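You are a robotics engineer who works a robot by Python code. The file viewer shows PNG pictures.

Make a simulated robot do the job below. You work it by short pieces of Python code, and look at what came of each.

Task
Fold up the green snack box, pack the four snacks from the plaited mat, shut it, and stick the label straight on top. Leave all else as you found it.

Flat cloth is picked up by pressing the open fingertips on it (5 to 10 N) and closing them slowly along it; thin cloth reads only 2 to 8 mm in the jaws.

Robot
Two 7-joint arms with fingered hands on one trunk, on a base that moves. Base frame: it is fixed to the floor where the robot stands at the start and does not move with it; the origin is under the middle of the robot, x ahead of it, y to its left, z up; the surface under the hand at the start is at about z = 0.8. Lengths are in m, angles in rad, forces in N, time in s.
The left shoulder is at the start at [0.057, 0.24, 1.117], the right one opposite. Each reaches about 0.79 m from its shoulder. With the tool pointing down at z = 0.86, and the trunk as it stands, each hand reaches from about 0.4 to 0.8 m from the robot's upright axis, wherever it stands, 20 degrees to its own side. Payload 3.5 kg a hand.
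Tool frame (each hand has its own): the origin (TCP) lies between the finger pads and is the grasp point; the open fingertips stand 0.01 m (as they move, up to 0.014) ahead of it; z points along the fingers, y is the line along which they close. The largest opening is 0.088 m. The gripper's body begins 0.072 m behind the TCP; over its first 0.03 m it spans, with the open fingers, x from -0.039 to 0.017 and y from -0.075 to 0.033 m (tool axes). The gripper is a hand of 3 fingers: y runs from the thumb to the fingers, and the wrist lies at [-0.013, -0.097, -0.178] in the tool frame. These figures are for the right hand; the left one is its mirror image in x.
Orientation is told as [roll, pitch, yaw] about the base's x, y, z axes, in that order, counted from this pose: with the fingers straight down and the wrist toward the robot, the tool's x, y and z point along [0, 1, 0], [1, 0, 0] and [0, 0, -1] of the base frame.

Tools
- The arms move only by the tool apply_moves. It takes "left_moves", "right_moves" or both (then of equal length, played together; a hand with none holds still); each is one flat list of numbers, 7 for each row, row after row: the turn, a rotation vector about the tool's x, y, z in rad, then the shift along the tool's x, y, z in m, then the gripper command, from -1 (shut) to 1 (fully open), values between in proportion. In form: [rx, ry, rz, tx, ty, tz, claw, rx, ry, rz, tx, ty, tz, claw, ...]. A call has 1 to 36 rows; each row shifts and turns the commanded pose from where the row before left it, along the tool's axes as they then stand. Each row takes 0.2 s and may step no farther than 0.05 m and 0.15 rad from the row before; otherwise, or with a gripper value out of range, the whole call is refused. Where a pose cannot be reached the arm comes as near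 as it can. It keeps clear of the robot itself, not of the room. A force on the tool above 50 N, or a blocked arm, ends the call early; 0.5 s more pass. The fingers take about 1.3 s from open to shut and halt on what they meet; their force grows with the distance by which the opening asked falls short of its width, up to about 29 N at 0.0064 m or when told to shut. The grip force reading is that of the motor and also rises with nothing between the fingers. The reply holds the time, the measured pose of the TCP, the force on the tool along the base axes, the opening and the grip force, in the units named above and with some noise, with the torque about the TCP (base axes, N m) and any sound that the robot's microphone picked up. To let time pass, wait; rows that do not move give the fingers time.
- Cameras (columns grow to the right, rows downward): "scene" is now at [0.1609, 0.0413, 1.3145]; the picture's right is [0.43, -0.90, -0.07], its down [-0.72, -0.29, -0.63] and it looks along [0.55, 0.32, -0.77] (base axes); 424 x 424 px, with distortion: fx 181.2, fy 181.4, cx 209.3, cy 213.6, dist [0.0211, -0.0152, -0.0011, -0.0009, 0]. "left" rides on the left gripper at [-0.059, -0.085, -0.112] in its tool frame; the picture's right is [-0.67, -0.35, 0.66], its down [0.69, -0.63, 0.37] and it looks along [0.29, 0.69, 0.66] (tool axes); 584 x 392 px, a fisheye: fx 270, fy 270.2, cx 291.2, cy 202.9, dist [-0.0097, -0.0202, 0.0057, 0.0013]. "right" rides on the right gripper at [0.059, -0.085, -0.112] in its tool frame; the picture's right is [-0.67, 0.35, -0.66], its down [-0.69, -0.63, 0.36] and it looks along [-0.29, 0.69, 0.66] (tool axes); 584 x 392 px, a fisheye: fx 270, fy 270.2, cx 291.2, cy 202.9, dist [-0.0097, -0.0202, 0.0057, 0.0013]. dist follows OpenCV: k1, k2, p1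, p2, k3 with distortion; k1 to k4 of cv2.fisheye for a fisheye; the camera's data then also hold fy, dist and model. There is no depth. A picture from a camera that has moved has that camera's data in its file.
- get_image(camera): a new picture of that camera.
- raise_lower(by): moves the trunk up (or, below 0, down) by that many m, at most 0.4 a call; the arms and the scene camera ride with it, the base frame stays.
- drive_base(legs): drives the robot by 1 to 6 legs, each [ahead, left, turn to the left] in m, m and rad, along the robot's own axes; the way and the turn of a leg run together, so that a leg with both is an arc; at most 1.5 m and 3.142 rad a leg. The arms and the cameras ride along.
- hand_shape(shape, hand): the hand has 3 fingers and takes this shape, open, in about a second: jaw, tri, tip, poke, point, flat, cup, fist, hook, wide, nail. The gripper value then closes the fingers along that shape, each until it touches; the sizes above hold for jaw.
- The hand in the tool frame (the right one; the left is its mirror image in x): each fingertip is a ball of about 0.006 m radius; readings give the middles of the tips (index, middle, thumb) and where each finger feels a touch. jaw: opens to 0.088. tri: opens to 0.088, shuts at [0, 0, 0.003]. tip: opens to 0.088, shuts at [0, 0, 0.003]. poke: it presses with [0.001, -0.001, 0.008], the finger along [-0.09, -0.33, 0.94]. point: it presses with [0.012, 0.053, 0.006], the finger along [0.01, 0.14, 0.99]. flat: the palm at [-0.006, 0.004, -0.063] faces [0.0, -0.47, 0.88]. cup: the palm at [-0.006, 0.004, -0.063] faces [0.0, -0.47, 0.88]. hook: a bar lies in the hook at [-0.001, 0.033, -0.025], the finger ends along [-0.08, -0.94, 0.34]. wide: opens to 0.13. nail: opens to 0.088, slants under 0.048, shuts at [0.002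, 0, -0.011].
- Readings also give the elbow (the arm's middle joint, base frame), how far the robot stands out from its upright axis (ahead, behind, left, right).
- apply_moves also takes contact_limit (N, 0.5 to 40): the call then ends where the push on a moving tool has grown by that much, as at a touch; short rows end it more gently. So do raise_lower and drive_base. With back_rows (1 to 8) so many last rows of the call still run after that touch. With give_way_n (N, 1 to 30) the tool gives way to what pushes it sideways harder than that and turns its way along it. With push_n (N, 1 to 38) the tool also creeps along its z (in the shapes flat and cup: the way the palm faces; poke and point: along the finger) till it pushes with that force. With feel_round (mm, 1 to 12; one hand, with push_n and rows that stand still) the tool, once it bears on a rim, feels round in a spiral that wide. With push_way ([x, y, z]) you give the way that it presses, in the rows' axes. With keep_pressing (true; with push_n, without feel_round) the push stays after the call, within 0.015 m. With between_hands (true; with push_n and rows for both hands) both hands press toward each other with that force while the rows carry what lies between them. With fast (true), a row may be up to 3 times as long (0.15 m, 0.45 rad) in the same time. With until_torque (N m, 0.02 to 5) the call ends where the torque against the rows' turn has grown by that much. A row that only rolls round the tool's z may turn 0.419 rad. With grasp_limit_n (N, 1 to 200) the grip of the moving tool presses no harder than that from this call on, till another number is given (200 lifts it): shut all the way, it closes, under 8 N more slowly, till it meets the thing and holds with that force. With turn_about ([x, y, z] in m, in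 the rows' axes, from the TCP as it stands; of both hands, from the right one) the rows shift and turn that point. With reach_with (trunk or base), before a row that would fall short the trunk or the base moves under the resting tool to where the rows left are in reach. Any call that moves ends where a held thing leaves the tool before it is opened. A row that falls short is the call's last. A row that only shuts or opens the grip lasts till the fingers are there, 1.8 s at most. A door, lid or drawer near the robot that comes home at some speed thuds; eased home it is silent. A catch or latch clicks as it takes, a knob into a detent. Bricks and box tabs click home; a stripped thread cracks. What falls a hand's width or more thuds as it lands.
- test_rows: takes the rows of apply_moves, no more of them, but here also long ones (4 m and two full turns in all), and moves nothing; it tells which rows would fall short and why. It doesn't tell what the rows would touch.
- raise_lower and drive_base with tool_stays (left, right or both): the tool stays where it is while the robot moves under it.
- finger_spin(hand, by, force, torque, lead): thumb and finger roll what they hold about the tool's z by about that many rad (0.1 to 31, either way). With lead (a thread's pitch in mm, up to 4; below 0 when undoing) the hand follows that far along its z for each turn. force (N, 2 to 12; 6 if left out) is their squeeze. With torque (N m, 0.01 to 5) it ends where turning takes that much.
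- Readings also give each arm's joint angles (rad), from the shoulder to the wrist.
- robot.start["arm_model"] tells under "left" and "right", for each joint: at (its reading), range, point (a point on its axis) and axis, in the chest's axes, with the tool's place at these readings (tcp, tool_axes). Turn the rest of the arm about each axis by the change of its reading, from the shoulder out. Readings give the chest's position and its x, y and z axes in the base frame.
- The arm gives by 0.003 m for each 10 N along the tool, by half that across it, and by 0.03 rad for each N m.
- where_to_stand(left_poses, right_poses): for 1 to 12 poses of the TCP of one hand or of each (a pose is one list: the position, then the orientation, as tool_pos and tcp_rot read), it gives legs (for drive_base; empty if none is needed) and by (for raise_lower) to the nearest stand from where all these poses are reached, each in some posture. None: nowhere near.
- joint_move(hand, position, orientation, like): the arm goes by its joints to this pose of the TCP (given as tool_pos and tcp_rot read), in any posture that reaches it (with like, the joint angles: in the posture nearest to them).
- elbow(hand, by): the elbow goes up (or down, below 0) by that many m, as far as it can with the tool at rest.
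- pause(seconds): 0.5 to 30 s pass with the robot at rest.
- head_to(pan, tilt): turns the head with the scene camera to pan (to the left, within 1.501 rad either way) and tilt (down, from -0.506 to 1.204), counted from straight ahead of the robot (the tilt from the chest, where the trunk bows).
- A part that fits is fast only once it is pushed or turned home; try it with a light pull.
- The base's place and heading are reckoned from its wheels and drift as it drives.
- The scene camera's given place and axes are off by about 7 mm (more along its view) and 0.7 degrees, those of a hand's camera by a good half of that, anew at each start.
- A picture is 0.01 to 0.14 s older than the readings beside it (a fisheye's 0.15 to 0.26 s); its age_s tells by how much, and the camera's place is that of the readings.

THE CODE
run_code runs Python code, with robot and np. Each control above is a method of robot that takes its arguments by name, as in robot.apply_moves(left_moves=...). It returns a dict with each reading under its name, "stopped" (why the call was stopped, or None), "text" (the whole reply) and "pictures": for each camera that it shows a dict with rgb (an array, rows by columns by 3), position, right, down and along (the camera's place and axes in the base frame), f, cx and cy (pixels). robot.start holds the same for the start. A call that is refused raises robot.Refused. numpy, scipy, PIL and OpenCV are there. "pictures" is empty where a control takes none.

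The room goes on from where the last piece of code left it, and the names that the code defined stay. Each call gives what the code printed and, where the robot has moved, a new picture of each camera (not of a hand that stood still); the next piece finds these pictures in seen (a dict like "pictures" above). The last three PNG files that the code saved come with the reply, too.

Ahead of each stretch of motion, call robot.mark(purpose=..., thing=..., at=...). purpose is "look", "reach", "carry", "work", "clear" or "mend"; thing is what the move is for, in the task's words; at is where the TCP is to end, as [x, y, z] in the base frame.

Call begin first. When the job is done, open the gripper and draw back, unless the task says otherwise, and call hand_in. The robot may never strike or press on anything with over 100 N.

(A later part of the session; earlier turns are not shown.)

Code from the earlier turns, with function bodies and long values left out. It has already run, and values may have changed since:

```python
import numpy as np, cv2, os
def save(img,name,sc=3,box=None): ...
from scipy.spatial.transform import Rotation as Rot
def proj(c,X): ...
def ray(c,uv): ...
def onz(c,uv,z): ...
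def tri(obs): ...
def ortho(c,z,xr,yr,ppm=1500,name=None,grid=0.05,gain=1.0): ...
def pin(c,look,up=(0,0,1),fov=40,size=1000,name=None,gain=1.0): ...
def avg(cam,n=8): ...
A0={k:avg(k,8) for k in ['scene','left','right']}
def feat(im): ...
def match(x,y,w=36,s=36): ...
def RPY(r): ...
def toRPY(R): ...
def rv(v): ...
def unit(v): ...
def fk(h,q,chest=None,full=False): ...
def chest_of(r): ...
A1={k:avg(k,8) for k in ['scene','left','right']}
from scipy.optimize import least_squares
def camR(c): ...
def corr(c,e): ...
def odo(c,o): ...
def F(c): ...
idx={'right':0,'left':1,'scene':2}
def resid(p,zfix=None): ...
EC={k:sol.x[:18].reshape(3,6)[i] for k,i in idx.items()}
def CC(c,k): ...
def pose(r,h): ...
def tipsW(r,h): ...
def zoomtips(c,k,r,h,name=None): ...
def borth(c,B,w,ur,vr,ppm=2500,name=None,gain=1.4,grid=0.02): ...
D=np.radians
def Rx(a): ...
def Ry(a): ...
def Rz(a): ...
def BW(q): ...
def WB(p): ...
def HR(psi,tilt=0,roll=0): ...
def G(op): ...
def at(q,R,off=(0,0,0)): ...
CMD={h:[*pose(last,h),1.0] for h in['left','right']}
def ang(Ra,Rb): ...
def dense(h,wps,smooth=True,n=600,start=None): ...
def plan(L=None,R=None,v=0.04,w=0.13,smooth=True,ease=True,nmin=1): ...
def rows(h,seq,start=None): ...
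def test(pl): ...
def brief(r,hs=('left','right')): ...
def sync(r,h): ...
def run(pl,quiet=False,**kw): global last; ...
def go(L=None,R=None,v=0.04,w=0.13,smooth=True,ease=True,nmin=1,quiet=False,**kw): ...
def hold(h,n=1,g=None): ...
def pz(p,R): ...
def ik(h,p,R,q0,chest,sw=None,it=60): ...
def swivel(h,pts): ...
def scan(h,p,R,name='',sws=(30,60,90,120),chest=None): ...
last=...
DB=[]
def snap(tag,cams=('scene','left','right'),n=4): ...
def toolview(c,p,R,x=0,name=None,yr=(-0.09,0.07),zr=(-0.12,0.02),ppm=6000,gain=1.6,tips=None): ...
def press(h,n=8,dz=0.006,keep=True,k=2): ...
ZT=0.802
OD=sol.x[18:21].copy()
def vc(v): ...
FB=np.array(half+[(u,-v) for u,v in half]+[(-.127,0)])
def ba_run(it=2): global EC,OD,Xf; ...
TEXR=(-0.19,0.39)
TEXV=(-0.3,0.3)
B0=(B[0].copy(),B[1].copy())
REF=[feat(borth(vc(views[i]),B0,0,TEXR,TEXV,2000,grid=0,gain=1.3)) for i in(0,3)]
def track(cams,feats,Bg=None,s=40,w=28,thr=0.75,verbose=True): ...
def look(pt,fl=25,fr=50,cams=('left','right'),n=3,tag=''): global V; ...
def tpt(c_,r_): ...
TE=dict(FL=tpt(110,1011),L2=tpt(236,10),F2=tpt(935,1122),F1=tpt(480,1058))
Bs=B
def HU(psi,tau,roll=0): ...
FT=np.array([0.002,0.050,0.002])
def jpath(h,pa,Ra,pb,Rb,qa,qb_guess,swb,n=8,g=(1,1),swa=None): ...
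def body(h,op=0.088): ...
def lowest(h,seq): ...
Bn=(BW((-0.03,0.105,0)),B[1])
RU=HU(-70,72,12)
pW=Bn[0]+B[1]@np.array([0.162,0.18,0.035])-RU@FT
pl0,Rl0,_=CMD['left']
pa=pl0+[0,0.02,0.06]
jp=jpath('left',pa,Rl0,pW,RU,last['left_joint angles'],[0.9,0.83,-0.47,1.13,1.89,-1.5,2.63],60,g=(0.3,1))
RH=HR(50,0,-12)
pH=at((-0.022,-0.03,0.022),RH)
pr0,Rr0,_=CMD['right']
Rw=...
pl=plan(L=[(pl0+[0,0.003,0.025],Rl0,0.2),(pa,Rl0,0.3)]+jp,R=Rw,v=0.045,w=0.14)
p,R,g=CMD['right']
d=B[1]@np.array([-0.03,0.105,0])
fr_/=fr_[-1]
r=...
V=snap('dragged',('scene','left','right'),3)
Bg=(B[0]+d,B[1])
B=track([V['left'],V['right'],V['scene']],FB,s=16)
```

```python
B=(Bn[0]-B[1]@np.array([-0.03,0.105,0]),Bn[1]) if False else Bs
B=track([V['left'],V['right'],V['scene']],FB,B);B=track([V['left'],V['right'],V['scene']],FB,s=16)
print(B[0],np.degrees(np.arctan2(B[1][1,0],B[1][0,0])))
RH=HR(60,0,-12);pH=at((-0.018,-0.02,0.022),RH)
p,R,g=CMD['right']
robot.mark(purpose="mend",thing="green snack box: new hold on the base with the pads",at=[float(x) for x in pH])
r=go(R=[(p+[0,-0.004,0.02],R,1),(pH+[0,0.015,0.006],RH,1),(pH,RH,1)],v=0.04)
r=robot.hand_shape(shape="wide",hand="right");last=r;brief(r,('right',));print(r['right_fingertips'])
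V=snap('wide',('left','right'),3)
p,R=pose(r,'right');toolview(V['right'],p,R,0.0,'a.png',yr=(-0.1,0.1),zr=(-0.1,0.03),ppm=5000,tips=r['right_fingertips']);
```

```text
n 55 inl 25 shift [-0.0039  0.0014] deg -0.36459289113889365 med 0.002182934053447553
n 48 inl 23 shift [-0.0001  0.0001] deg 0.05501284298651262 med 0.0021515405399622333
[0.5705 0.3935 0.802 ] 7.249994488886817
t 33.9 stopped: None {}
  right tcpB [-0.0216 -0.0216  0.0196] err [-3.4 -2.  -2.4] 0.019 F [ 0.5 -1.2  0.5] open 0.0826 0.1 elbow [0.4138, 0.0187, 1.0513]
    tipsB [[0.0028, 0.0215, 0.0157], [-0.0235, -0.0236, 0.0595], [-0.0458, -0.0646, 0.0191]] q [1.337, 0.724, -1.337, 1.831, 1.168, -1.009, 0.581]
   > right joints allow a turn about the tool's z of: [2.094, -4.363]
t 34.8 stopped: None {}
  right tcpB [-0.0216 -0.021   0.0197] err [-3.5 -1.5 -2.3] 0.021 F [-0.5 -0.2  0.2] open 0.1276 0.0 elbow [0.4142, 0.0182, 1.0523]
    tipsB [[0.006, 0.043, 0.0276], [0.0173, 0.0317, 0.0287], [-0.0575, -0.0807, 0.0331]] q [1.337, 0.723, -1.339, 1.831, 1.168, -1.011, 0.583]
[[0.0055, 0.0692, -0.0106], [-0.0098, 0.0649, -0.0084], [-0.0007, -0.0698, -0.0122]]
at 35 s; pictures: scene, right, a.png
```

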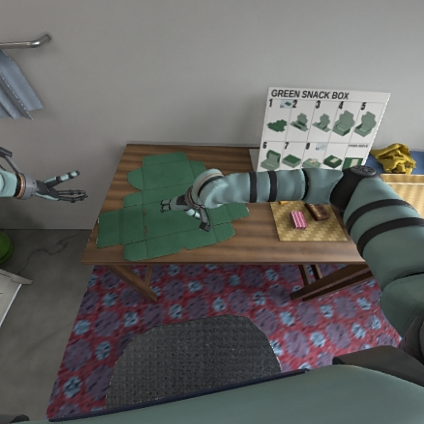

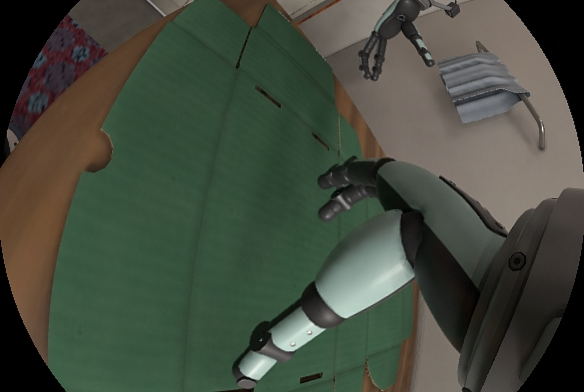

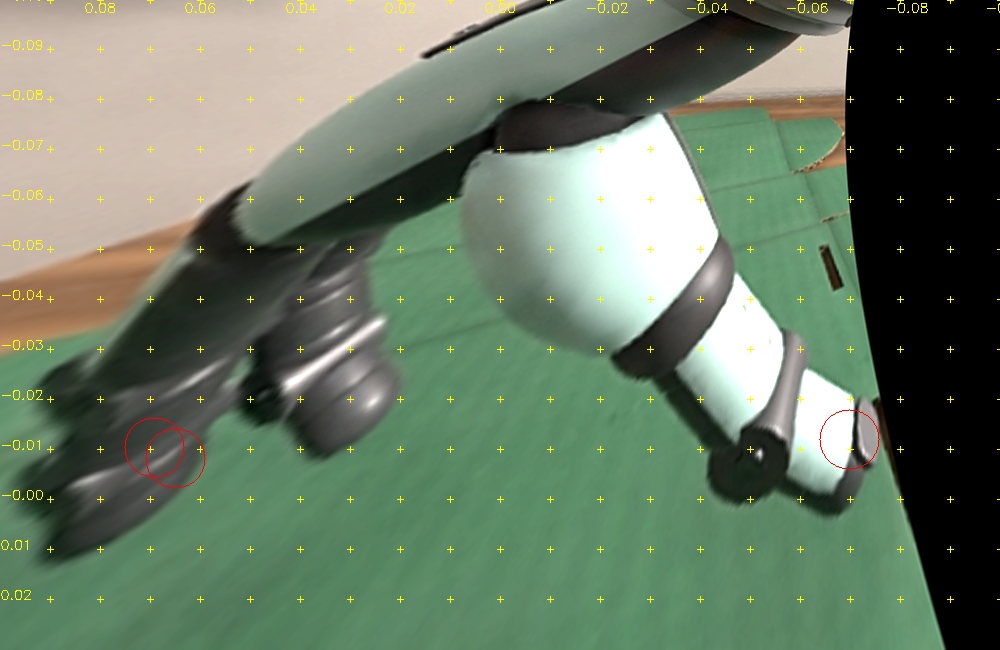

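```python
sync(last,'right')
p,R,g=CMD['right'];R2=HR(60,2,-12);d=B[1]@np.array([-0.027,0.105,0])
robot.mark(purpose="work",thing="green snack box: slide to the table's corner",at=[float(x) for x in p+d+[0,0,-0.024]])
r=run({'right':[(p+[0.001,0,-0.011],R2,1),(p+[0.002,0,-0.020],R2,1)]+[(p+[0.002,0,-0.021],R2,1)]*2},push_n=6,push_way=[float(x) for x in R.T@[0,0,-1.]],keep_pressing=True)
p,R,g=CMD['right']
fr_=np.cumsum([.4,.8,1,1,1,1,.8,.4]);fr_/=fr_[-1]
r=run({'right':[(p+d*f,R,g) for f in fr_]+[(p+d,R,g)]},push_n=6,push_way=[float(x) for x in R.T@[0,0,-1.]],keep_pressing=True)
V=snap('dragged',('scene','left','right'),3)
Bg=(B[0]+d,B[1])
borth(V['left'],Bg,0,(-0.15,0.35),(-0.05,0.3),2500,'a.png');borth(V['right'],Bg,0,(-0.17,0.2),(-0.15,0.3),2500,'b.png');
```

```text
t 36.0 stopped: None {}
  right tcpB [-0.0195 -0.0204 -0.0067] err [0. 0. 0.] 0.0 F [-0.9  1.   6.8] open 0.1298 0.1 elbow [0.406, 0.017, 1.0257]
    tipsB [[0.0095, 0.0444, 0.0069], [0.021, 0.0375, 0.0077], [-0.0561, -0.0817, 0.0057]] q [1.257, 0.707, -1.333, 1.796, 1.059, -0.927, 0.552]
   > right_still pressing with: 6
   > right_touch: [-, -, [0.0002, -0.0711, -0.0091]]
   > right joints allow a turn about the tool's z of: [2.094, -4.363]
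t 38.0 stopped: None {}
  right tcpB [-0.0449  0.0848 -0.0061] err [0. 0. 0.] 0.0 F [ 0.5 -3.9  7.1] open 0.1298 0.1 elbow [0.4184, 0.1016, 1.003]
    tipsB [[-0.016, 0.1497, 0.0072], [-0.0045, 0.1428, 0.008], [-0.0816, 0.0234, 0.0045]] q [1.286, 0.41, -1.33, 1.703, 0.976, -1.121, 0.77]
   > right_still pressing with: 6
   > right_touch: [-, -, [-0.0001, -0.0709, -0.0083]]
   > right joints allow a turn about the tool's z of: [1.571, -2.094]
at 38 s; pictures: scene, right, a.png, b.png
```

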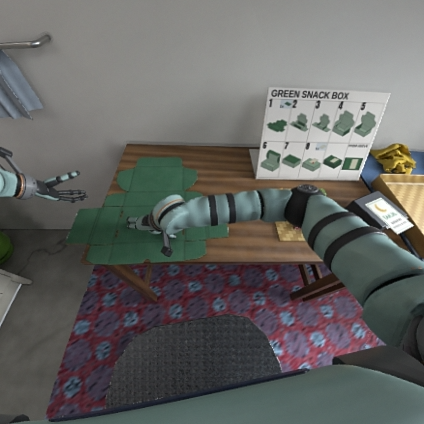

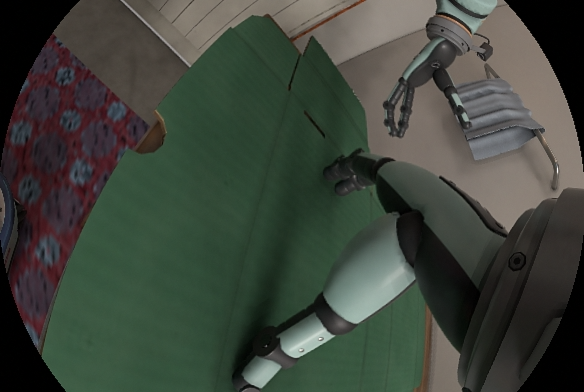

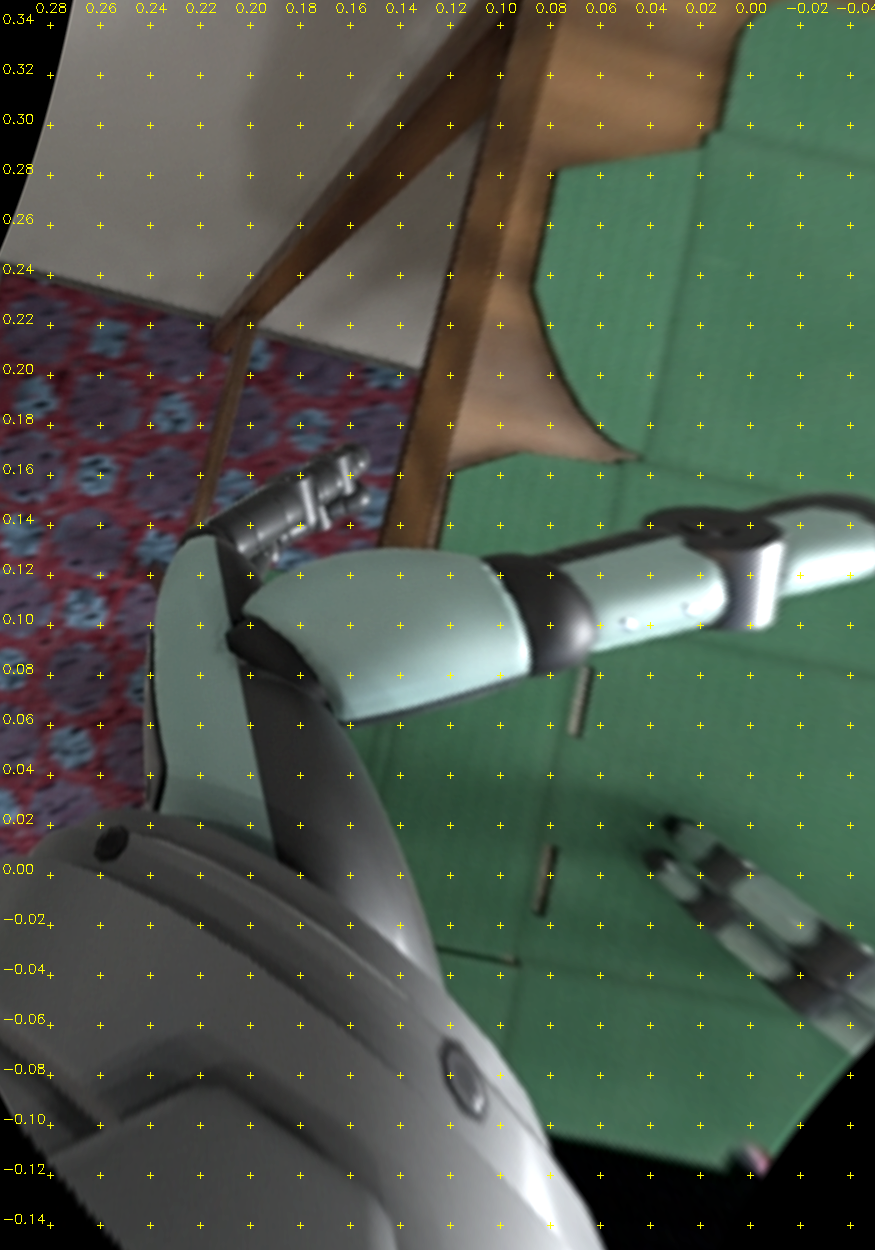

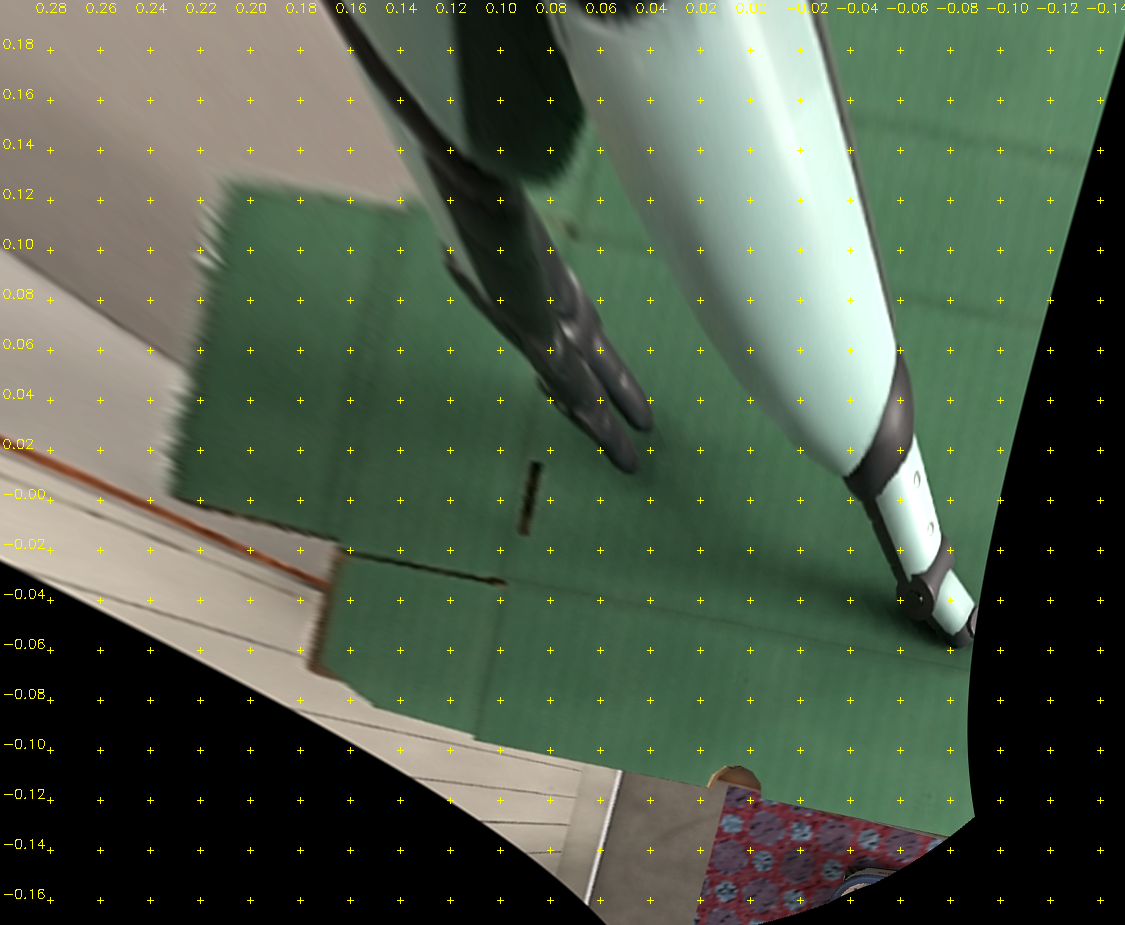

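```python
th=tipsW(last,'right')[2]*[1,1,0]+[0,0,ZT]
Bg2=(th+Rz(-11)@(Bg[0]-th),Bg[1]@Rz(-11))
B=track([V['left'],V['right'],V['scene']],FB,Bg2);B=track([V['left'],V['right'],V['scene']],FB,s=16)
for k in V: track([V[k]],FB,s=16)
def yawB(B_=None): B_=B_ or B;return np.degrees(np.arctan2(B_[1][1,0],B_[1][0,0]))
print(B[0],yawB())
def edges(B_):
    f=lambda p:(p-B_[0])@B_[1]
    a,b,c=f(TE['FL']),f(TE['L2']),f(TE['F2'])
    vl=lambda u:a[1]+(b[1]-a[1])*(u-a[0])/(b[0]-a[0]);uf=lambda v:a[0]+(c[0]-a[0])*(v-a[1])/(c[1]-a[1])
    print('left edge v at u=-.07,.07,.175,.22:',[round(vl(u),3) for u in(-.07,.07,.175,.22)],' front edge u at v=.11,.06,0,-.11:',[round(uf(v),3) for v in(.11,.06,0,-.11)])
edges(B)
for a,dd in [(11,(0,0)),(11,(0.005,0)),(8,(0,0.012)),(0,(-.01,.045)),(14,(0.01,-0.01))]:
    Bt=(th+Rz(a)@(B[0]-th)+[*dd,0],B[1]@Rz(a));print(a,dd,Bt[0],yawB(Bt));edges(Bt)
print(last['right_fingertips'],last['right_moment'])
```

```text
n 44 inl 19 shift [ 0.0024 -0.0105] deg -0.30797505325908353 med 0.002246080590953818
n 41 inl 18 shift [0.0002 0.    ] deg -0.01353113773861254 med 0.002316831320985853
n 26 inl 16 shift [0.0003 0.0005] deg -0.061968586891678584 med 0.0012206468633020376
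n 12 inl 8 shift [-0.0004 -0.0031] deg -0.029161984895289397 med 0.0012990889793629162
n 3 inl 2 shift [0.0031 0.0057] deg 1.8583108959285168 med 0.0004409723211374087
[0.5484 0.4737 0.802 ] -4.07151170211088
left edge v at u=-.07,.07,.175,.22: [np.float64(0.182), np.float64(0.175), np.float64(0.169), np.float64(0.167)]  front edge u at v=.11,.06,0,-.11: [np.float64(-0.123), np.float64(-0.126), np.float64(-0.129), np.float64(-0.136)]
11 (0, 0) [0.5344 0.4842 0.802 ] 6.928488297889121
left edge v at u=-.07,.07,.175,.22: [np.float64(0.192), np.float64(0.157), np.float64(0.131), np.float64(0.12)]  front edge u at v=.11,.06,0,-.11: [np.float64(-0.09), np.float64(-0.102), np.float64(-0.118), np.float64(-0.146)]
11 (0.005, 0) [0.5394 0.4842 0.802 ] 6.928488297889121
left edge v at u=-.07,.07,.175,.22: [np.float64(0.191), np.float64(0.156), np.float64(0.13), np.float64(0.119)]  front edge u at v=.11,.06,0,-.11: [np.float64(-0.095), np.float64(-0.107), np.float64(-0.123), np.float64(-0.151)]
8 (0, 0.012) [0.5384 0.4936 0.802 ] 3.928488297889122
left edge v at u=-.07,.07,.175,.22: [np.float64(0.176), np.float64(0.149), np.float64(0.129), np.float64(0.12)]  front edge u at v=.11,.06,0,-.11: [np.float64(-0.097), np.float64(-0.107), np.float64(-0.119), np.float64(-0.141)]
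0 (-0.01, 0.045) [0.5384 0.5187 0.802 ] -4.07151170211088
left edge v at u=-.07,.07,.175,.22: [np.float64(0.138), np.float64(0.131), np.float64(0.126), np.float64(0.124)]  front edge u at v=.11,.06,0,-.11: [np.float64(-0.107), np.float64(-0.11), np.float64(-0.114), np.float64(-0.12)]
14 (0.01, -0.01) [0.5403 0.4766 0.802 ] 9.928488297889121
left edge v at u=-.07,.07,.175,.22: [np.float64(0.205), np.float64(0.163), np.float64(0.131), np.float64(0.117)]  front edge u at v=.11,.06,0,-.11: [np.float64(-0.092), np.float64(-0.108), np.float64(-0.126), np.float64(-0.161)]
[[0.0042, 0.071, -0.0127], [-0.0091, 0.0707, -0.0107], [-0.0009, -0.0712, -0.0125]] [-0.39, 0.17, 0.11]
at 38 s; pictures: none, as the robot has not moved
```

```python
p,R,g=CMD['right'];hw=unit([R[0,1],R[1,1],0]);ax=np.cross(hw,[0,0,1.])
Rt=rv(ax*D(-2.2));tc=th.copy()
p1=tc+Rt@(p-tc);R1=Rt@R
seq=[(p1,R1,g)]*2
fr_=np.cumsum([.5,1,1,1,1,.5]);fr_/=fr_[-1];dd=np.array([0.003,0.012,0])
for f in fr_: seq.append((tc+Rz(11*f)@(p1-tc)+dd*f,Rz(11*f)@R1,g))
seq.append(seq[-1])
robot.mark(purpose="work",thing="green snack box: slide to the table's corner",at=[float(x) for x in seq[-1][0]])
r=run({'right':seq},push_n=7,push_way=[float(x) for x in R.T@[0,0,-1.]],keep_pressing=True)
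V=snap('rot',('scene','left','right'),3)
Bg=(th+Rz(11)@(B[0]-th)+dd,B[1]@Rz(11))
borth(V['left'],Bg,0,(-0.15,0.35),(-0.05,0.3),2500,'a.png');borth(V['right'],Bg,0,(-0.17,0.2),(-0.15,0.3),2500,'b.png');
B=track([V['left'],V['right'],V['scene']],FB,Bg)
print(B[0],yawB());edges(B)
```

```text
t 40.3 stopped: None {}
  right tcpB [-0.0445  0.0117 -0.0062] err [0. 0. 0.] 0.0 F [-0.2 -3.   8.2] open 0.1274 0.0 elbow [0.421, 0.1098, 1.0136]
    tipsB [[-0.0433, 0.0837, 0.0052], [-0.0287, 0.0808, 0.0067], [-0.0576, -0.059, 0.0054]] q [1.333, 0.384, -1.361, 1.653, 1.093, -1.016, 0.531]
   > right_still pressing with: 7
   > right_touch: [[0.0055, 0.0709, -0.0083], [-0.0051, 0.0747, -0.005], [0.0025, -0.0713, -0.0078]]
   > right joints allow a turn about the tool's z of: [1.571, -1.745]
n 12 inl 0 shift [ 0.0027 -0.0131] deg -1.816860541180429 med 0.01740634918614572
[0.5417 0.4835 0.802 ] 5.111627756708692
left edge v at u=-.07,.07,.175,.22: [np.float64(0.188), np.float64(0.158), np.float64(0.135), np.float64(0.126)]  front edge u at v=.11,.06,0,-.11: [np.float64(-0.1), np.float64(-0.111), np.float64(-0.124), np.float64(-0.149)]
at 40 s; pictures: scene, right, a.png, b.png
```

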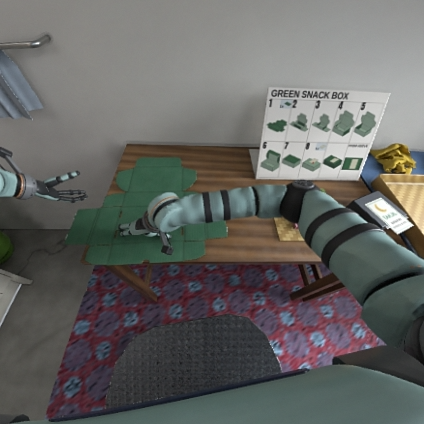

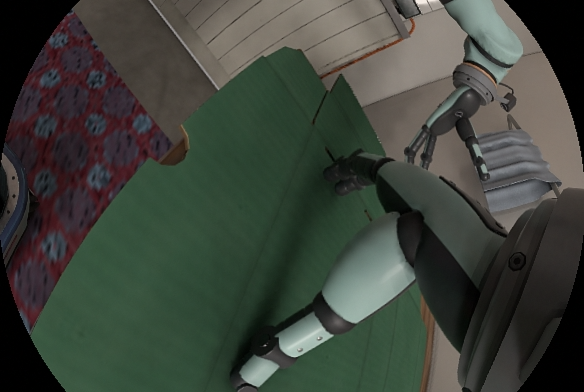

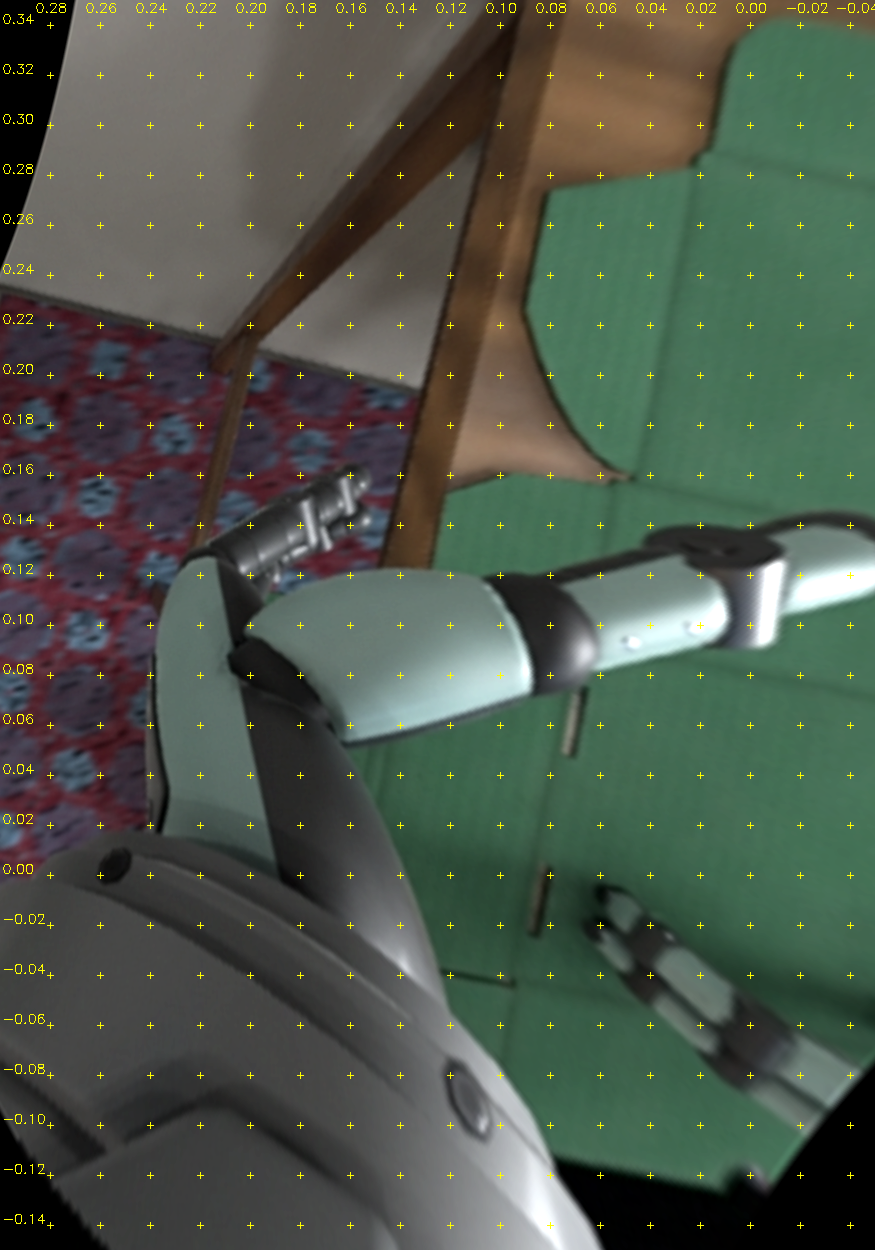

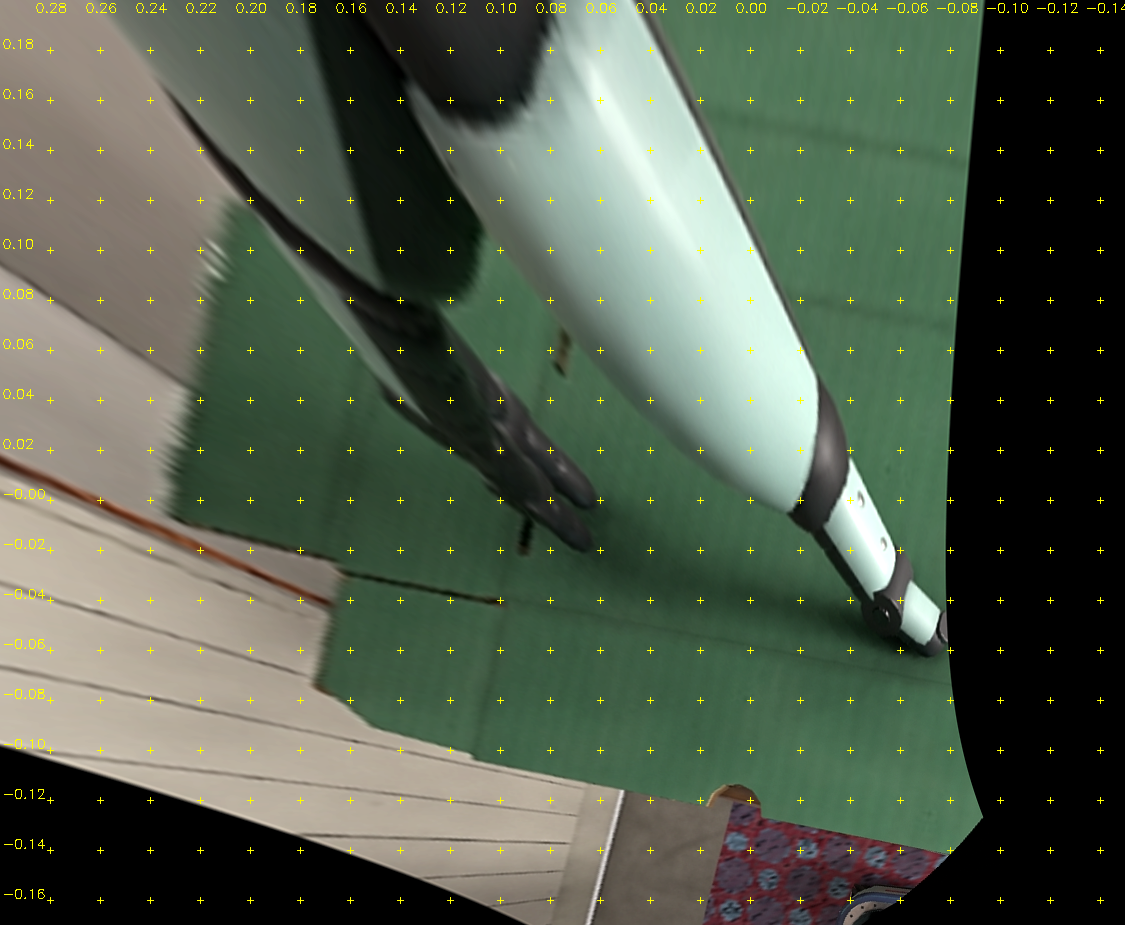

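```python
Bq=(np.array([0.5484,0.4777,ZT]),Rz(-4.07))
B=track([V['left'],V['right'],V['scene']],FB,Bq);B=track([V['left'],V['right'],V['scene']],FB,s=16)
print(B[0],yawB());edges(B)
th=tipsW(last,'right')[2]*[1,1,0]+[0,0,ZT];print(WB(th))
ROT=12.5
Bt=(th+Rz(ROT)@(B[0]-th),B[1]@Rz(ROT));edges(Bt)
MP=np.array([0.017,0.052,-0.019])
RP=HU(-72,47,0)
c0=BW((0.065,0.224,-0.001))
Lw=[(c0+B[1]@[0.055,0.004,0.012]-RP@MP,RP,1),(c0+B[1]@[0.02,0,0]-RP@MP,RP,1)]
for a in np.linspace(0,ROT,5): Lw.append((th+Rz(a)@(c0-th)-RP@MP,RP,1))
pl=plan(L=Lw,v=0.018,w=0.12)
print(len(pl['left']));
for p,R,g in pl['left']: print(WB(p+R@FT),WB(p+R@[0,-.05,0]))
test(pl);
```

```text
n 46 inl 14 shift [-0.0009 -0.0017] deg 0.079552579108418 med 0.0027183855895981986
n 38 inl 16 shift [-0.0001 -0.    ] deg -0.005364547590896565 med 0.0024675089981733636
[0.5473 0.4761 0.802 ] -3.9958119684824798
left edge v at u=-.07,.07,.175,.22: [np.float64(0.18), np.float64(0.172), np.float64(0.167), np.float64(0.165)]  front edge u at v=.11,.06,0,-.11: [np.float64(-0.122), np.float64(-0.124), np.float64(-0.128), np.float64(-0.134)]
[-0.0564 -0.0612  0.    ]
left edge v at u=-.07,.07,.175,.22: [np.float64(0.191), np.float64(0.153), np.float64(0.124), np.float64(0.111)]  front edge u at v=.11,.06,0,-.11: [np.float64(-0.086), np.float64(-0.1), np.float64(-0.117), np.float64(-0.148)]
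15
[0.11   0.2223 0.0257] [0.1093 0.1927 0.1212]
[0.1231 0.2202 0.0215] [0.1266 0.1857 0.1154]
[0.1341 0.218  0.0161] [0.1427 0.1769 0.107 ]
[0.1397 0.2164 0.0104] [0.1533 0.1684 0.0971]
[0.1409 0.2158 0.0048] [0.1589 0.1611 0.0866]
[ 0.1398  0.2164 -0.0006] [0.1615 0.1551 0.0754]
[ 0.1291  0.2151 -0.0083] [0.1516 0.1522 0.0662]
[ 0.1132  0.2134 -0.0129] [0.1357 0.1506 0.0616]
[ 0.0966  0.2124 -0.0139] [0.1192 0.1496 0.0606]
[ 0.0801  0.2137 -0.0139] [0.1026 0.1508 0.0606]
[ 0.0648  0.2203 -0.0139] [0.0874 0.1574 0.0606]
[ 0.049   0.2253 -0.0139] [0.0715 0.1625 0.0606]
[ 0.0329  0.2295 -0.0139] [0.0554 0.1667 0.0606]
[ 0.0239  0.2315 -0.0139] [0.0464 0.1686 0.0606]
[ 0.0198  0.2322 -0.0139] [0.0423 0.1694 0.0606]
every row is in reach
left fingertips at the last pose, as now bent (base frame): [[0.592, 0.705, 0.791], [0.577, 0.704, 0.788], [0.602, 0.641, 0.863]]
at 40 s; pictures: scene
```

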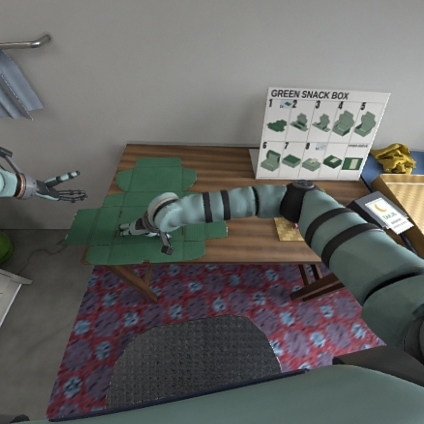

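```python
Lw=[(c0+B[1]@[0.026,0.002,0.008]-RP@MP,RP,1),(c0+B[1]@[0.012,0,0]-RP@MP,RP,1)]
for a in np.linspace(0,ROT,5): Lw.append((th+Rz(a)@(c0-th)-RP@MP,RP,1))
robot.mark(purpose="work",thing="green snack box: turn it so the lid flap overhangs",at=[float(x) for x in Lw[-1][0]])
r=go(L=Lw,v=0.016,w=0.12)
V=snap('rot2',('scene','left','right'),3)
borth(V['left'],Bt,0,(-0.15,0.35),(-0.05,0.3),2500,'a.png');borth(V['right'],Bt,0,(-0.17,0.2),(-0.15,0.3),2500,'b.png');
B2=track([V['left'],V['right'],V['scene']],FB,Bt)
print(B2[0],yawB(B2));edges(B2)
```

```text
t 43.4 stopped: None {}
  left tcpB [0.0323 0.2025 0.0253] err [0.5 0.6 1.2] 0.005 F [ 2.1  0.1 -0.6] open 0.0869 0.0 elbow [0.297, 0.8381, 1.0193]
    tipsB [[0.0286, 0.2315, -0.0105], [0.0144, 0.2302, -0.0129], [0.0432, 0.169, 0.0617]] q [0.808, 1.096, -0.592, 1.555, 1.927, -1.803, 2.838]
   > left_touch: [-, [0.0142, 0.055, -0.0216], -]
   > right_still pressing with: 7
   > right_touch: [[0.0062, 0.0708, -0.0078], [-0.0063, 0.0755, -0.006], [0.0005, -0.0709, -0.0077]]
   > left joints allow a turn about the tool's z of: [3.84, -0.698]
n 39 inl 20 shift [ 0.0049 -0.0023] deg 0.20356590257645135 med 0.0018130728152339337
[0.5387 0.4862 0.802 ] 8.707753934093969
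left edge v at u=-.07,.07,.175,.22: [np.float64(0.193), np.float64(0.154), np.float64(0.124), np.float64(0.111)]  front edge u at v=.11,.06,0,-.11: [np.float64(-0.091), np.float64(-0.105), np.float64(-0.123), np.float64(-0.154)]
at 43 s; pictures: scene, left, a.png, b.png
```

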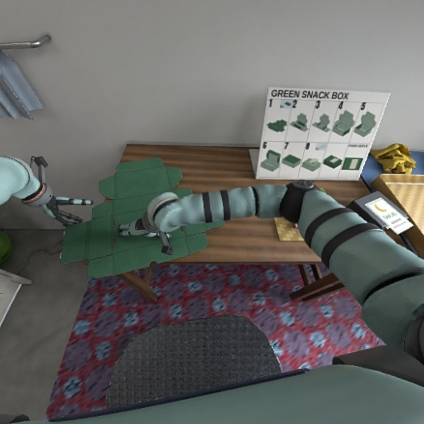

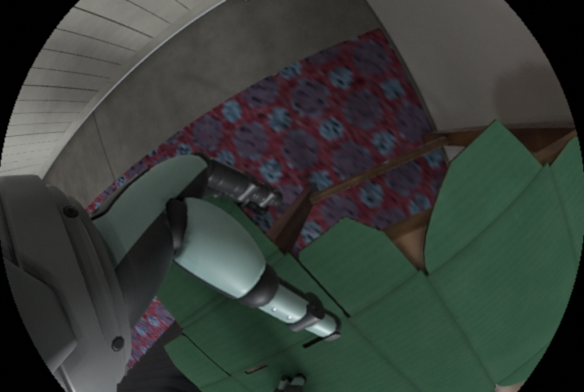

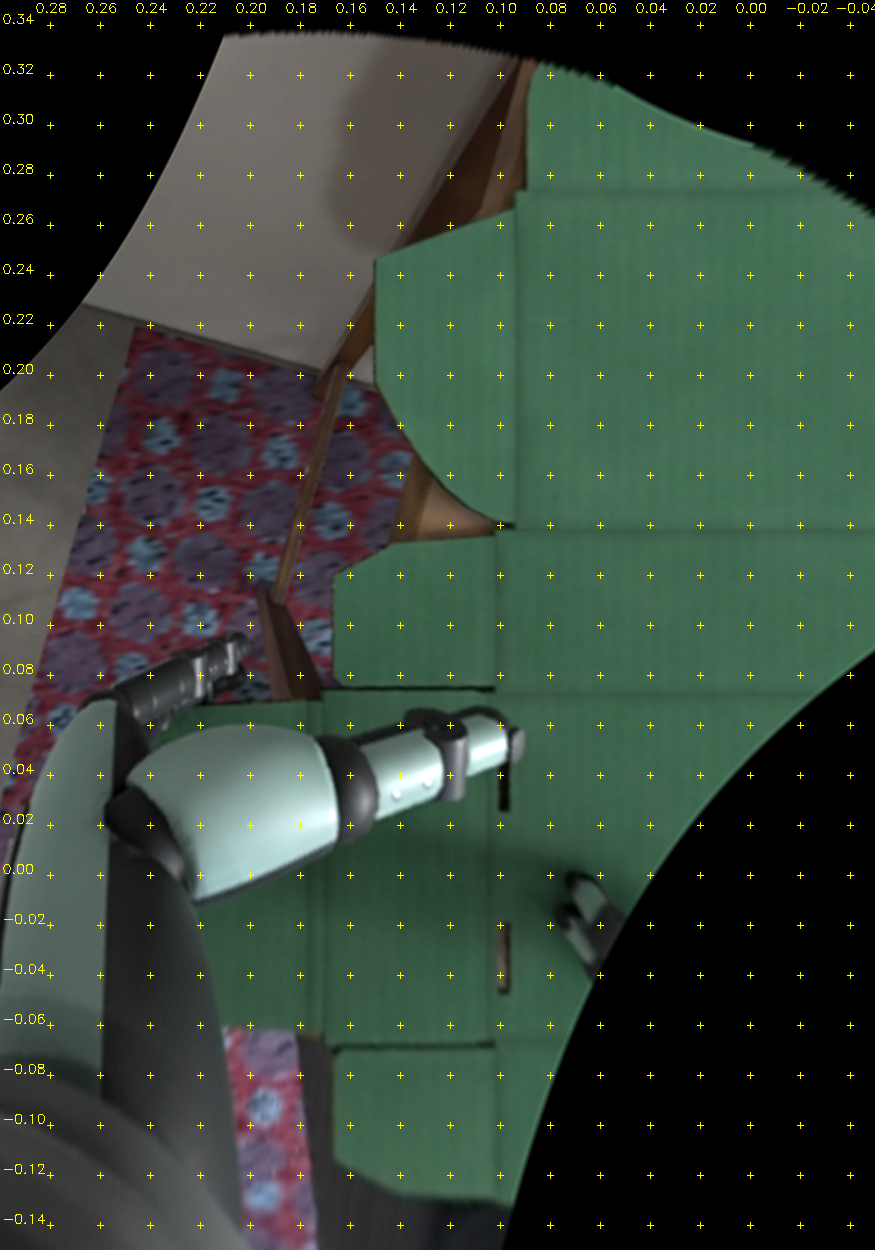

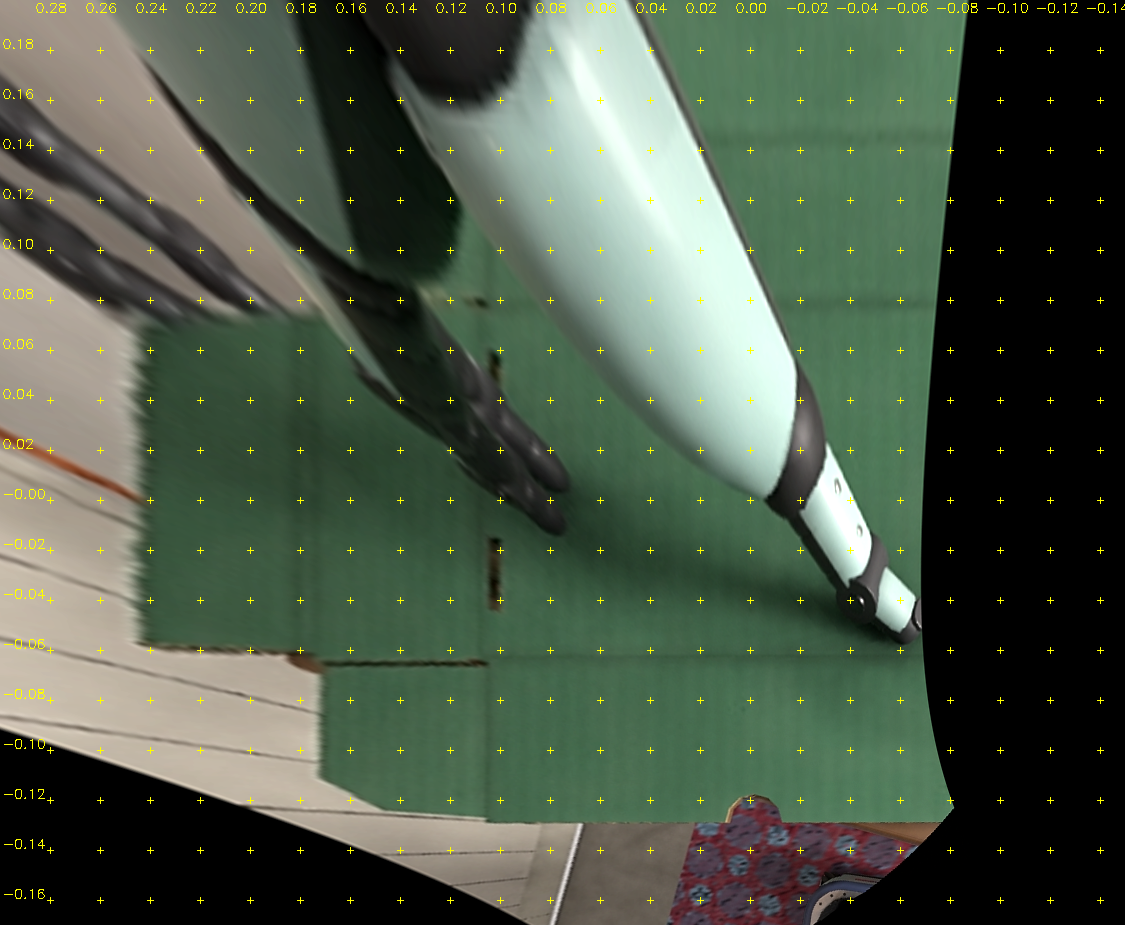

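```python
print([(i,d[0],list(d[1])) for i,d in enumerate(DB)])
def dbv(tags,cams=None): return [(k,c) for t,d,_ in DB if t in tags for k,c in d.items() if cams is None or k in cams]
SETS=[([(k,A0[k]) for k in A0],(rv([0,0,-OD[2]])@(B0[0]-[OD[0],OD[1],0]),B0[1]@rv([0,0,-OD[2]]))),
 ([(k,A1[k]) for k in A1]+dbv(['hoverR','hover2','held']),B0),
 (dbv(['scoop1']),(B0[0]+B0[1]@[.0017,.0002,0],B0[1]@Rz(1.1))),
 (dbv(['x','predrag']),Bs),
 (dbv(['wide'])+[(k,c) for k,c in [d for t,d,_ in DB if t=='dragged'][0].items()],(np.array([0.5705,0.3935,ZT]),Rz(7.25))),
 ([(k,c) for k,c in [d for t,d,_ in DB if t=='dragged'][1].items()],(np.array([0.5484,0.4737,ZT]),Rz(-4.07))),
 (dbv(['rot']),(np.array([0.5473,0.4761,ZT]),Rz(-4.0))),
 (dbv(['rot2']),B2)]
def matches(c,Bg,s=24,w=28,thr=0.8):
    f=feat(borth(c,Bg,0,TEXR,TEXV,2000,grid=0,gain=1.3));js=[];uv=[]
    for j,(u,v_) in enumerate(FB):
        r_=int(round((TEXR[1]-u)*2000));c_=int(round((TEXV[1]-v_)*2000))
        ref=REF[0 if v_>-0.105 and not (u>0.24 and v_<0) else 1]
        m=cv2.matchTemplate(f[r_-w-s:r_+w+s,c_-w-s:c_+w+s],ref[r_-w:r_+w,c_-w:c_+w],cv2.TM_CCOEFF_NORMED);_,mx,_,loc=cv2.minMaxLoc(m)
        if mx>thr and 0<loc[0]<2*s and 0<loc[1]<2*s:
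            js.append(j);uv.append(proj(c,Bg[0]+Bg[1]@[u-(loc[1]-s)/2000,v_-(loc[0]-s)/2000,0]))
    return np.array(js,int),np.array(uv)
VW=[(si,k,c,*matches(CC(c,k),Bg)) for si,(vs,Bg) in enumerate(SETS) for k,c in vs]
VW=[v for v in VW if len(v[3])>=3];print([(v[0],v[1][0],len(v[3])) for v in VW])
nS=len(SETS);nF=len(FB);nV=len(VW)
def unpack(p): return p[:18].reshape(3,6),p[18:18+3*nS].reshape(nS,3),p[18+3*nS:18+3*nS+2*nF].reshape(nF,2),p[18+3*nS+2*nF:].reshape(nV,6)
def rs(p):
    E,Bp,X,N=unpack(p);res=[];X3=np.c_[X,np.zeros(nF)]
    for vi,(si,k,c,js,uv) in enumerate(VW):
        c=corr(c,E[idx[k]]+N[vi]);W=X3[js]@rv([0,0,Bp[si,2]]).T+[Bp[si,0],Bp[si,1],ZT]
        sg=0.3+0.0005*c['f']/np.linalg.norm(W-c['position'],axis=1)
        res.append(((proj(c,W)-uv)/sg[:,None]).ravel())
    sg=np.array([[.003]*3+[.005]*3]*2+[[.005,.005,.008]+[.008]*3])
    return np.concatenate(res+[(E/sg).ravel(),((X-FB)/0.01).ravel(),(N/([.0005]*3+[.002]*3)).ravel()])
p0=np.r_[np.concatenate([EC[k] for k in idx]),np.array([[b[0][0],b[0][1],D(yawB(b))] for _,b in SETS]).ravel(),FB.ravel(),np.zeros(nV*6)]
s_=least_squares(rs,p0,loss='soft_l1',x_scale=0.001,max_nfev=25)
E,Bp,X,N=unpack(s_.x);print(E,'\n',Bp*[1,1,57.3]);print(np.sqrt(np.mean(s_.fun[:sum(2*len(v[3]) for v in VW)]**2)))
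print(np.sqrt(np.diag(np.linalg.inv(s_.jac.T@s_.jac)))[:18].reshape(3,6));print(np.abs(N).max(0));print(np.c_[FB,X][[0,1,2,3,4,5,6,7,8,12,18,19,20,21,22,23,25,36]])
```

```text
[(0, 'hoverR', ['scene', 'right']), (1, 'hover2', ['scene', 'left', 'right']), (2, 'held', ['scene', 'left']), (3, 'scoop1', ['left', 'right']), (4, '', ['left', 'right']), (5, 'x', ['scene', 'left', 'right']), (6, 'predrag', ['left', 'right']), (7, 'dragged', ['scene', 'left', 'right']), (8, 'wide', ['left', 'right']), (9, 'dragged', ['scene', 'left', 'right']), (10, 'rot', ['scene', 'left', 'right']), (11, 'rot2', ['scene', 'left', 'right'])]
[(0, 's', 18), (0, 'l', 25), (0, 'r', 22), (1, 's', 25), (1, 'l', 15), (1, 'r', 32), (1, 's', 32), (1, 'r', 18), (1, 's', 25), (1, 'l', 20), (1, 'r', 14), (1, 's', 24), (1, 'l', 19), (2, 'l', 18), (2, 'r', 8), (3, 's', 21), (3, 'l', 18), (3, 'r', 7), (3, 'l', 12), (3, 'r', 19), (4, 'l', 11), (4, 'r', 11), (4, 's', 21), (4, 'l', 12), (4, 'r', 7), (5, 's', 17), (5, 'l', 11), (6, 's', 19), (6, 'l', 12), (6, 'r', 4), (7, 's', 23), (7, 'l', 5)]
[[-0.0018 -0.0016  0.0012  0.0036 -0.0032 -0.0046]
 [ 0.0033 -0.0003 -0.0042 -0.0022  0.0103 -0.0032]
 [ 0.0037  0.0034 -0.0071  0.004   0.0072 -0.0076]] 
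 [[ 0.5712  0.3884  4.6053]
 [ 0.5717  0.3881  4.9294]
 [ 0.5726  0.3882  6.1615]
 [ 0.5749  0.3907  7.5854]
 [ 0.571   0.393   7.2018]
 [ 0.5483  0.4731 -4.0666]
 [ 0.5473  0.476  -4.0058]
 [ 0.5389  0.4867  8.6863]]
0.7534543551462439
[[0.0006 0.0005 0.0006 0.0015 0.0015 0.0013]
 [0.0005 0.0005 0.0005 0.0013 0.0013 0.0013]
 [0.0015 0.0013 0.0011 0.0019 0.0022 0.0017]]
[0.0007 0.0008 0.0012 0.0013 0.0022 0.0013]
[[-0.07    0.11   -0.0696  0.1098]
 [ 0.07    0.11    0.0701  0.1105]
 [ 0.0365  0.103   0.0363  0.1032]
 [-0.0365  0.103  -0.0366  0.1032]
 [-0.064   0.2455 -0.0639  0.2457]
 [ 0.064   0.2455  0.0642  0.2456]
 [ 0.118   0.1715  0.1177  0.172 ]
 [ 0.246   0.154   0.2461  0.1539]
 [ 0.136   0.098   0.1361  0.0983]
 [ 0.27    0.096   0.2697  0.0962]
 [-0.07   -0.11   -0.07   -0.1092]
 [ 0.07   -0.11    0.0701 -0.1094]
 [ 0.0365 -0.103   0.0381 -0.1028]
 [-0.0365 -0.103  -0.0361 -0.1024]
 [-0.064  -0.2455 -0.0639 -0.2457]
 [ 0.064  -0.2455  0.0643 -0.2463]
 [ 0.246  -0.154   0.2464 -0.1558]
 [-0.127   0.     -0.1268  0.0005]]
at 43 s; pictures: none, as the robot has not moved
```

```python
EC={k:E[i] for k,i in idx.items()}
V={k:CC(c,k) for k,c in DB[-1][1].items()}
B=(np.array([0.5375,0.4855,ZT]),Rz(8.69));B=track([V['left']],FB,s=16);print(B[0],yawB());edges(B)
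def backpose(phi,rho,v,psi,tau,lam,n=-0.008):
    Rp=Ry(-phi);R=B[1]@Rp@B[1].T@HU(psi,tau)@Rz(-lam)
    return at(np.array([0.07,0,0])+Rp@[rho,v,n],R,FT),R
CH=chest_of(last);q=np.array(last['left_joint angles'])
for phi,psi,lam in [(0,-75,-10),(0,-80,0),(45,-80,15),(45,-90,15),(45,-80,30),(45,-90,0),(90,-80,40),(90,-95,40),(90,-95,20),(118,-90,55),(118,-105,55),(118,-105,35),(118,-120,45)]:
    p,R=backpose(phi,0.105,0.11,psi,72,lam);o=[]
    for sw in(40,60,80):
        q2,e,pts=ik('left',p,R,q,CH,D(sw));o.append(np.round(q2[3:],2))
    P_,r_=body('left');Wb=(WB(p+P_@R.T)-[0.07,0,0])@Ry(-phi)
    print(phi,psi,lam,*o,'wr',np.round(WB(pts[5]),2),'thumb',np.round(Wb[2],3),'mcp',np.round(Wb[6],3))
pR,RR=pose(last,'right');P_,r_=body('right',0.13);W=WB(pR+P_@RR.T)
for phi in(110,120): print(phi,np.round(((W-[0.07,0,0])@Ry(-phi))[:,2]-r_,3))
```

```text
n 7 inl 7 shift [0.0015 0.0014] deg 0.1443814128121773 med 0.0010858603371193824
[0.5388 0.4872 0.802 ] 8.834381412812178
left edge v at u=-.07,.07,.175,.22: [np.float64(0.192), np.float64(0.153), np.float64(0.123), np.float64(0.11)]  front edge u at v=.11,.06,0,-.11: [np.float64(-0.091), np.float64(-0.105), np.float64(-0.123), np.float64(-0.155)]
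0 -75 -10 [ 1.25  1.64 -1.64  2.54] [ 1.26  1.8  -1.38  2.5 ] [ 1.27  1.98 -1.12  2.42] wr [0.11 0.22 0.18] thumb [0.098 0.077 0.086] mcp [0.076 0.163 0.035]
0 -80 0 [ 1.01  1.8  -1.79  2.54] [ 1.01  2.   -1.56  2.48] [ 1.02  2.23 -1.34  2.37] wr [0.14 0.23 0.19] thumb [0.112 0.081 0.087] mcp [0.085 0.165 0.037]
45 -80 15 [ 1.74  1.5  -1.36  2.46] [ 1.75  1.55 -1.05  2.48] [ 1.76  1.61 -0.74  2.48] wr [0.02 0.24 0.21] thumb [0.137 0.087 0.084] mcp [0.092 0.166 0.039]
45 -90 15 [ 1.69  1.57 -1.51  2.39] [ 1.7   1.64 -1.2   2.38] [ 1.71  1.73 -0.88  2.34] wr [0.03 0.24 0.22] thumb [0.133 0.081 0.084] mcp [0.102 0.167 0.039]
45 -80 30 [ 1.6   1.71 -1.55  2.66] [ 1.61  1.81 -1.23  2.6 ] [ 1.61  1.95 -0.92  2.5 ] wr [0.05 0.25 0.23] thumb [0.16  0.094 0.074] mcp [0.099 0.167 0.039]
45 -90 0 [ 1.79  1.41 -1.29  2.12] [ 1.79  1.44 -0.99  2.17] [ 1.8   1.44 -0.68  2.23] wr [0.   0.24 0.2 ] thumb [0.107 0.08  0.087] mcp [0.095 0.168 0.037]
90 -80 40 [ 2.09  1.43 -0.91  2.07] [ 2.09  1.35 -0.58  2.17] [ 2.09  1.05 -0.26  2.48] wr [-0.09  0.26  0.17] thumb [0.174 0.099 0.064] mcp [0.103 0.168 0.038]
90 -95 40 [ 2.17  1.26 -1.17  2.25] [ 2.17  1.16 -0.86  2.4 ] [ 2.17  0.94 -0.58  2.67] wr [-0.09  0.24  0.2 ] thumb [0.169 0.082 0.064] mcp [0.118 0.167 0.038]
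90 -95 20 [ 2.16  1.07 -0.79  1.8 ] [ 2.16  0.79 -0.53  2.16] [ 2.17  0.19 -0.39  2.88] wr [-0.11  0.23  0.16] thumb [0.139 0.079 0.081] mcp [0.109 0.167 0.039]
118 -90 55 [ 2.21  1.39 -0.7   1.65] [ 2.21  1.16 -0.36  1.86] [ 2.22 -0.12 -0.15  3.2 ] wr [-0.15  0.25  0.13] thumb [0.188 0.094 0.045] mcp [0.12  0.169 0.035]
118 -105 55 [ 2.35  0.84 -0.85  2.1 ] [ 2.35  0.52 -0.67  2.53] [ 2.36  0.09 -0.61  3.14] wr [-0.17  0.22  0.16] thumb [0.181 0.073 0.045] mcp [0.134 0.163 0.035]
118 -105 35 [ 2.25  0.7  -0.42  1.6 ] [ 2.26 -0.14 -0.34  2.59] [ 2.27 -0.68 -0.54  3.41] wr [-0.18  0.22  0.11] thumb [0.156 0.072 0.069] mcp [0.126 0.164 0.038]
118 -120 45 [ 2.41  0.33 -0.93  2.24] [ 2.42  0.12 -0.94  2.7 ] [ 2.43 -0.04 -1.03  3.16] wr [-0.19  0.18  0.15] thumb [0.157 0.056 0.058] mcp [0.143 0.155 0.037]
110 [0.076 0.063 0.117 0.069 0.053 0.079 0.06  0.101 0.083 0.066 0.061 0.041 0.043 0.14  0.122]
120 [0.071 0.059 0.109 0.058 0.042 0.061 0.043 0.086 0.064 0.045 0.037 0.01  0.004 0.11  0.091]
at 43 s; pictures: none, as the robot has not moved
```

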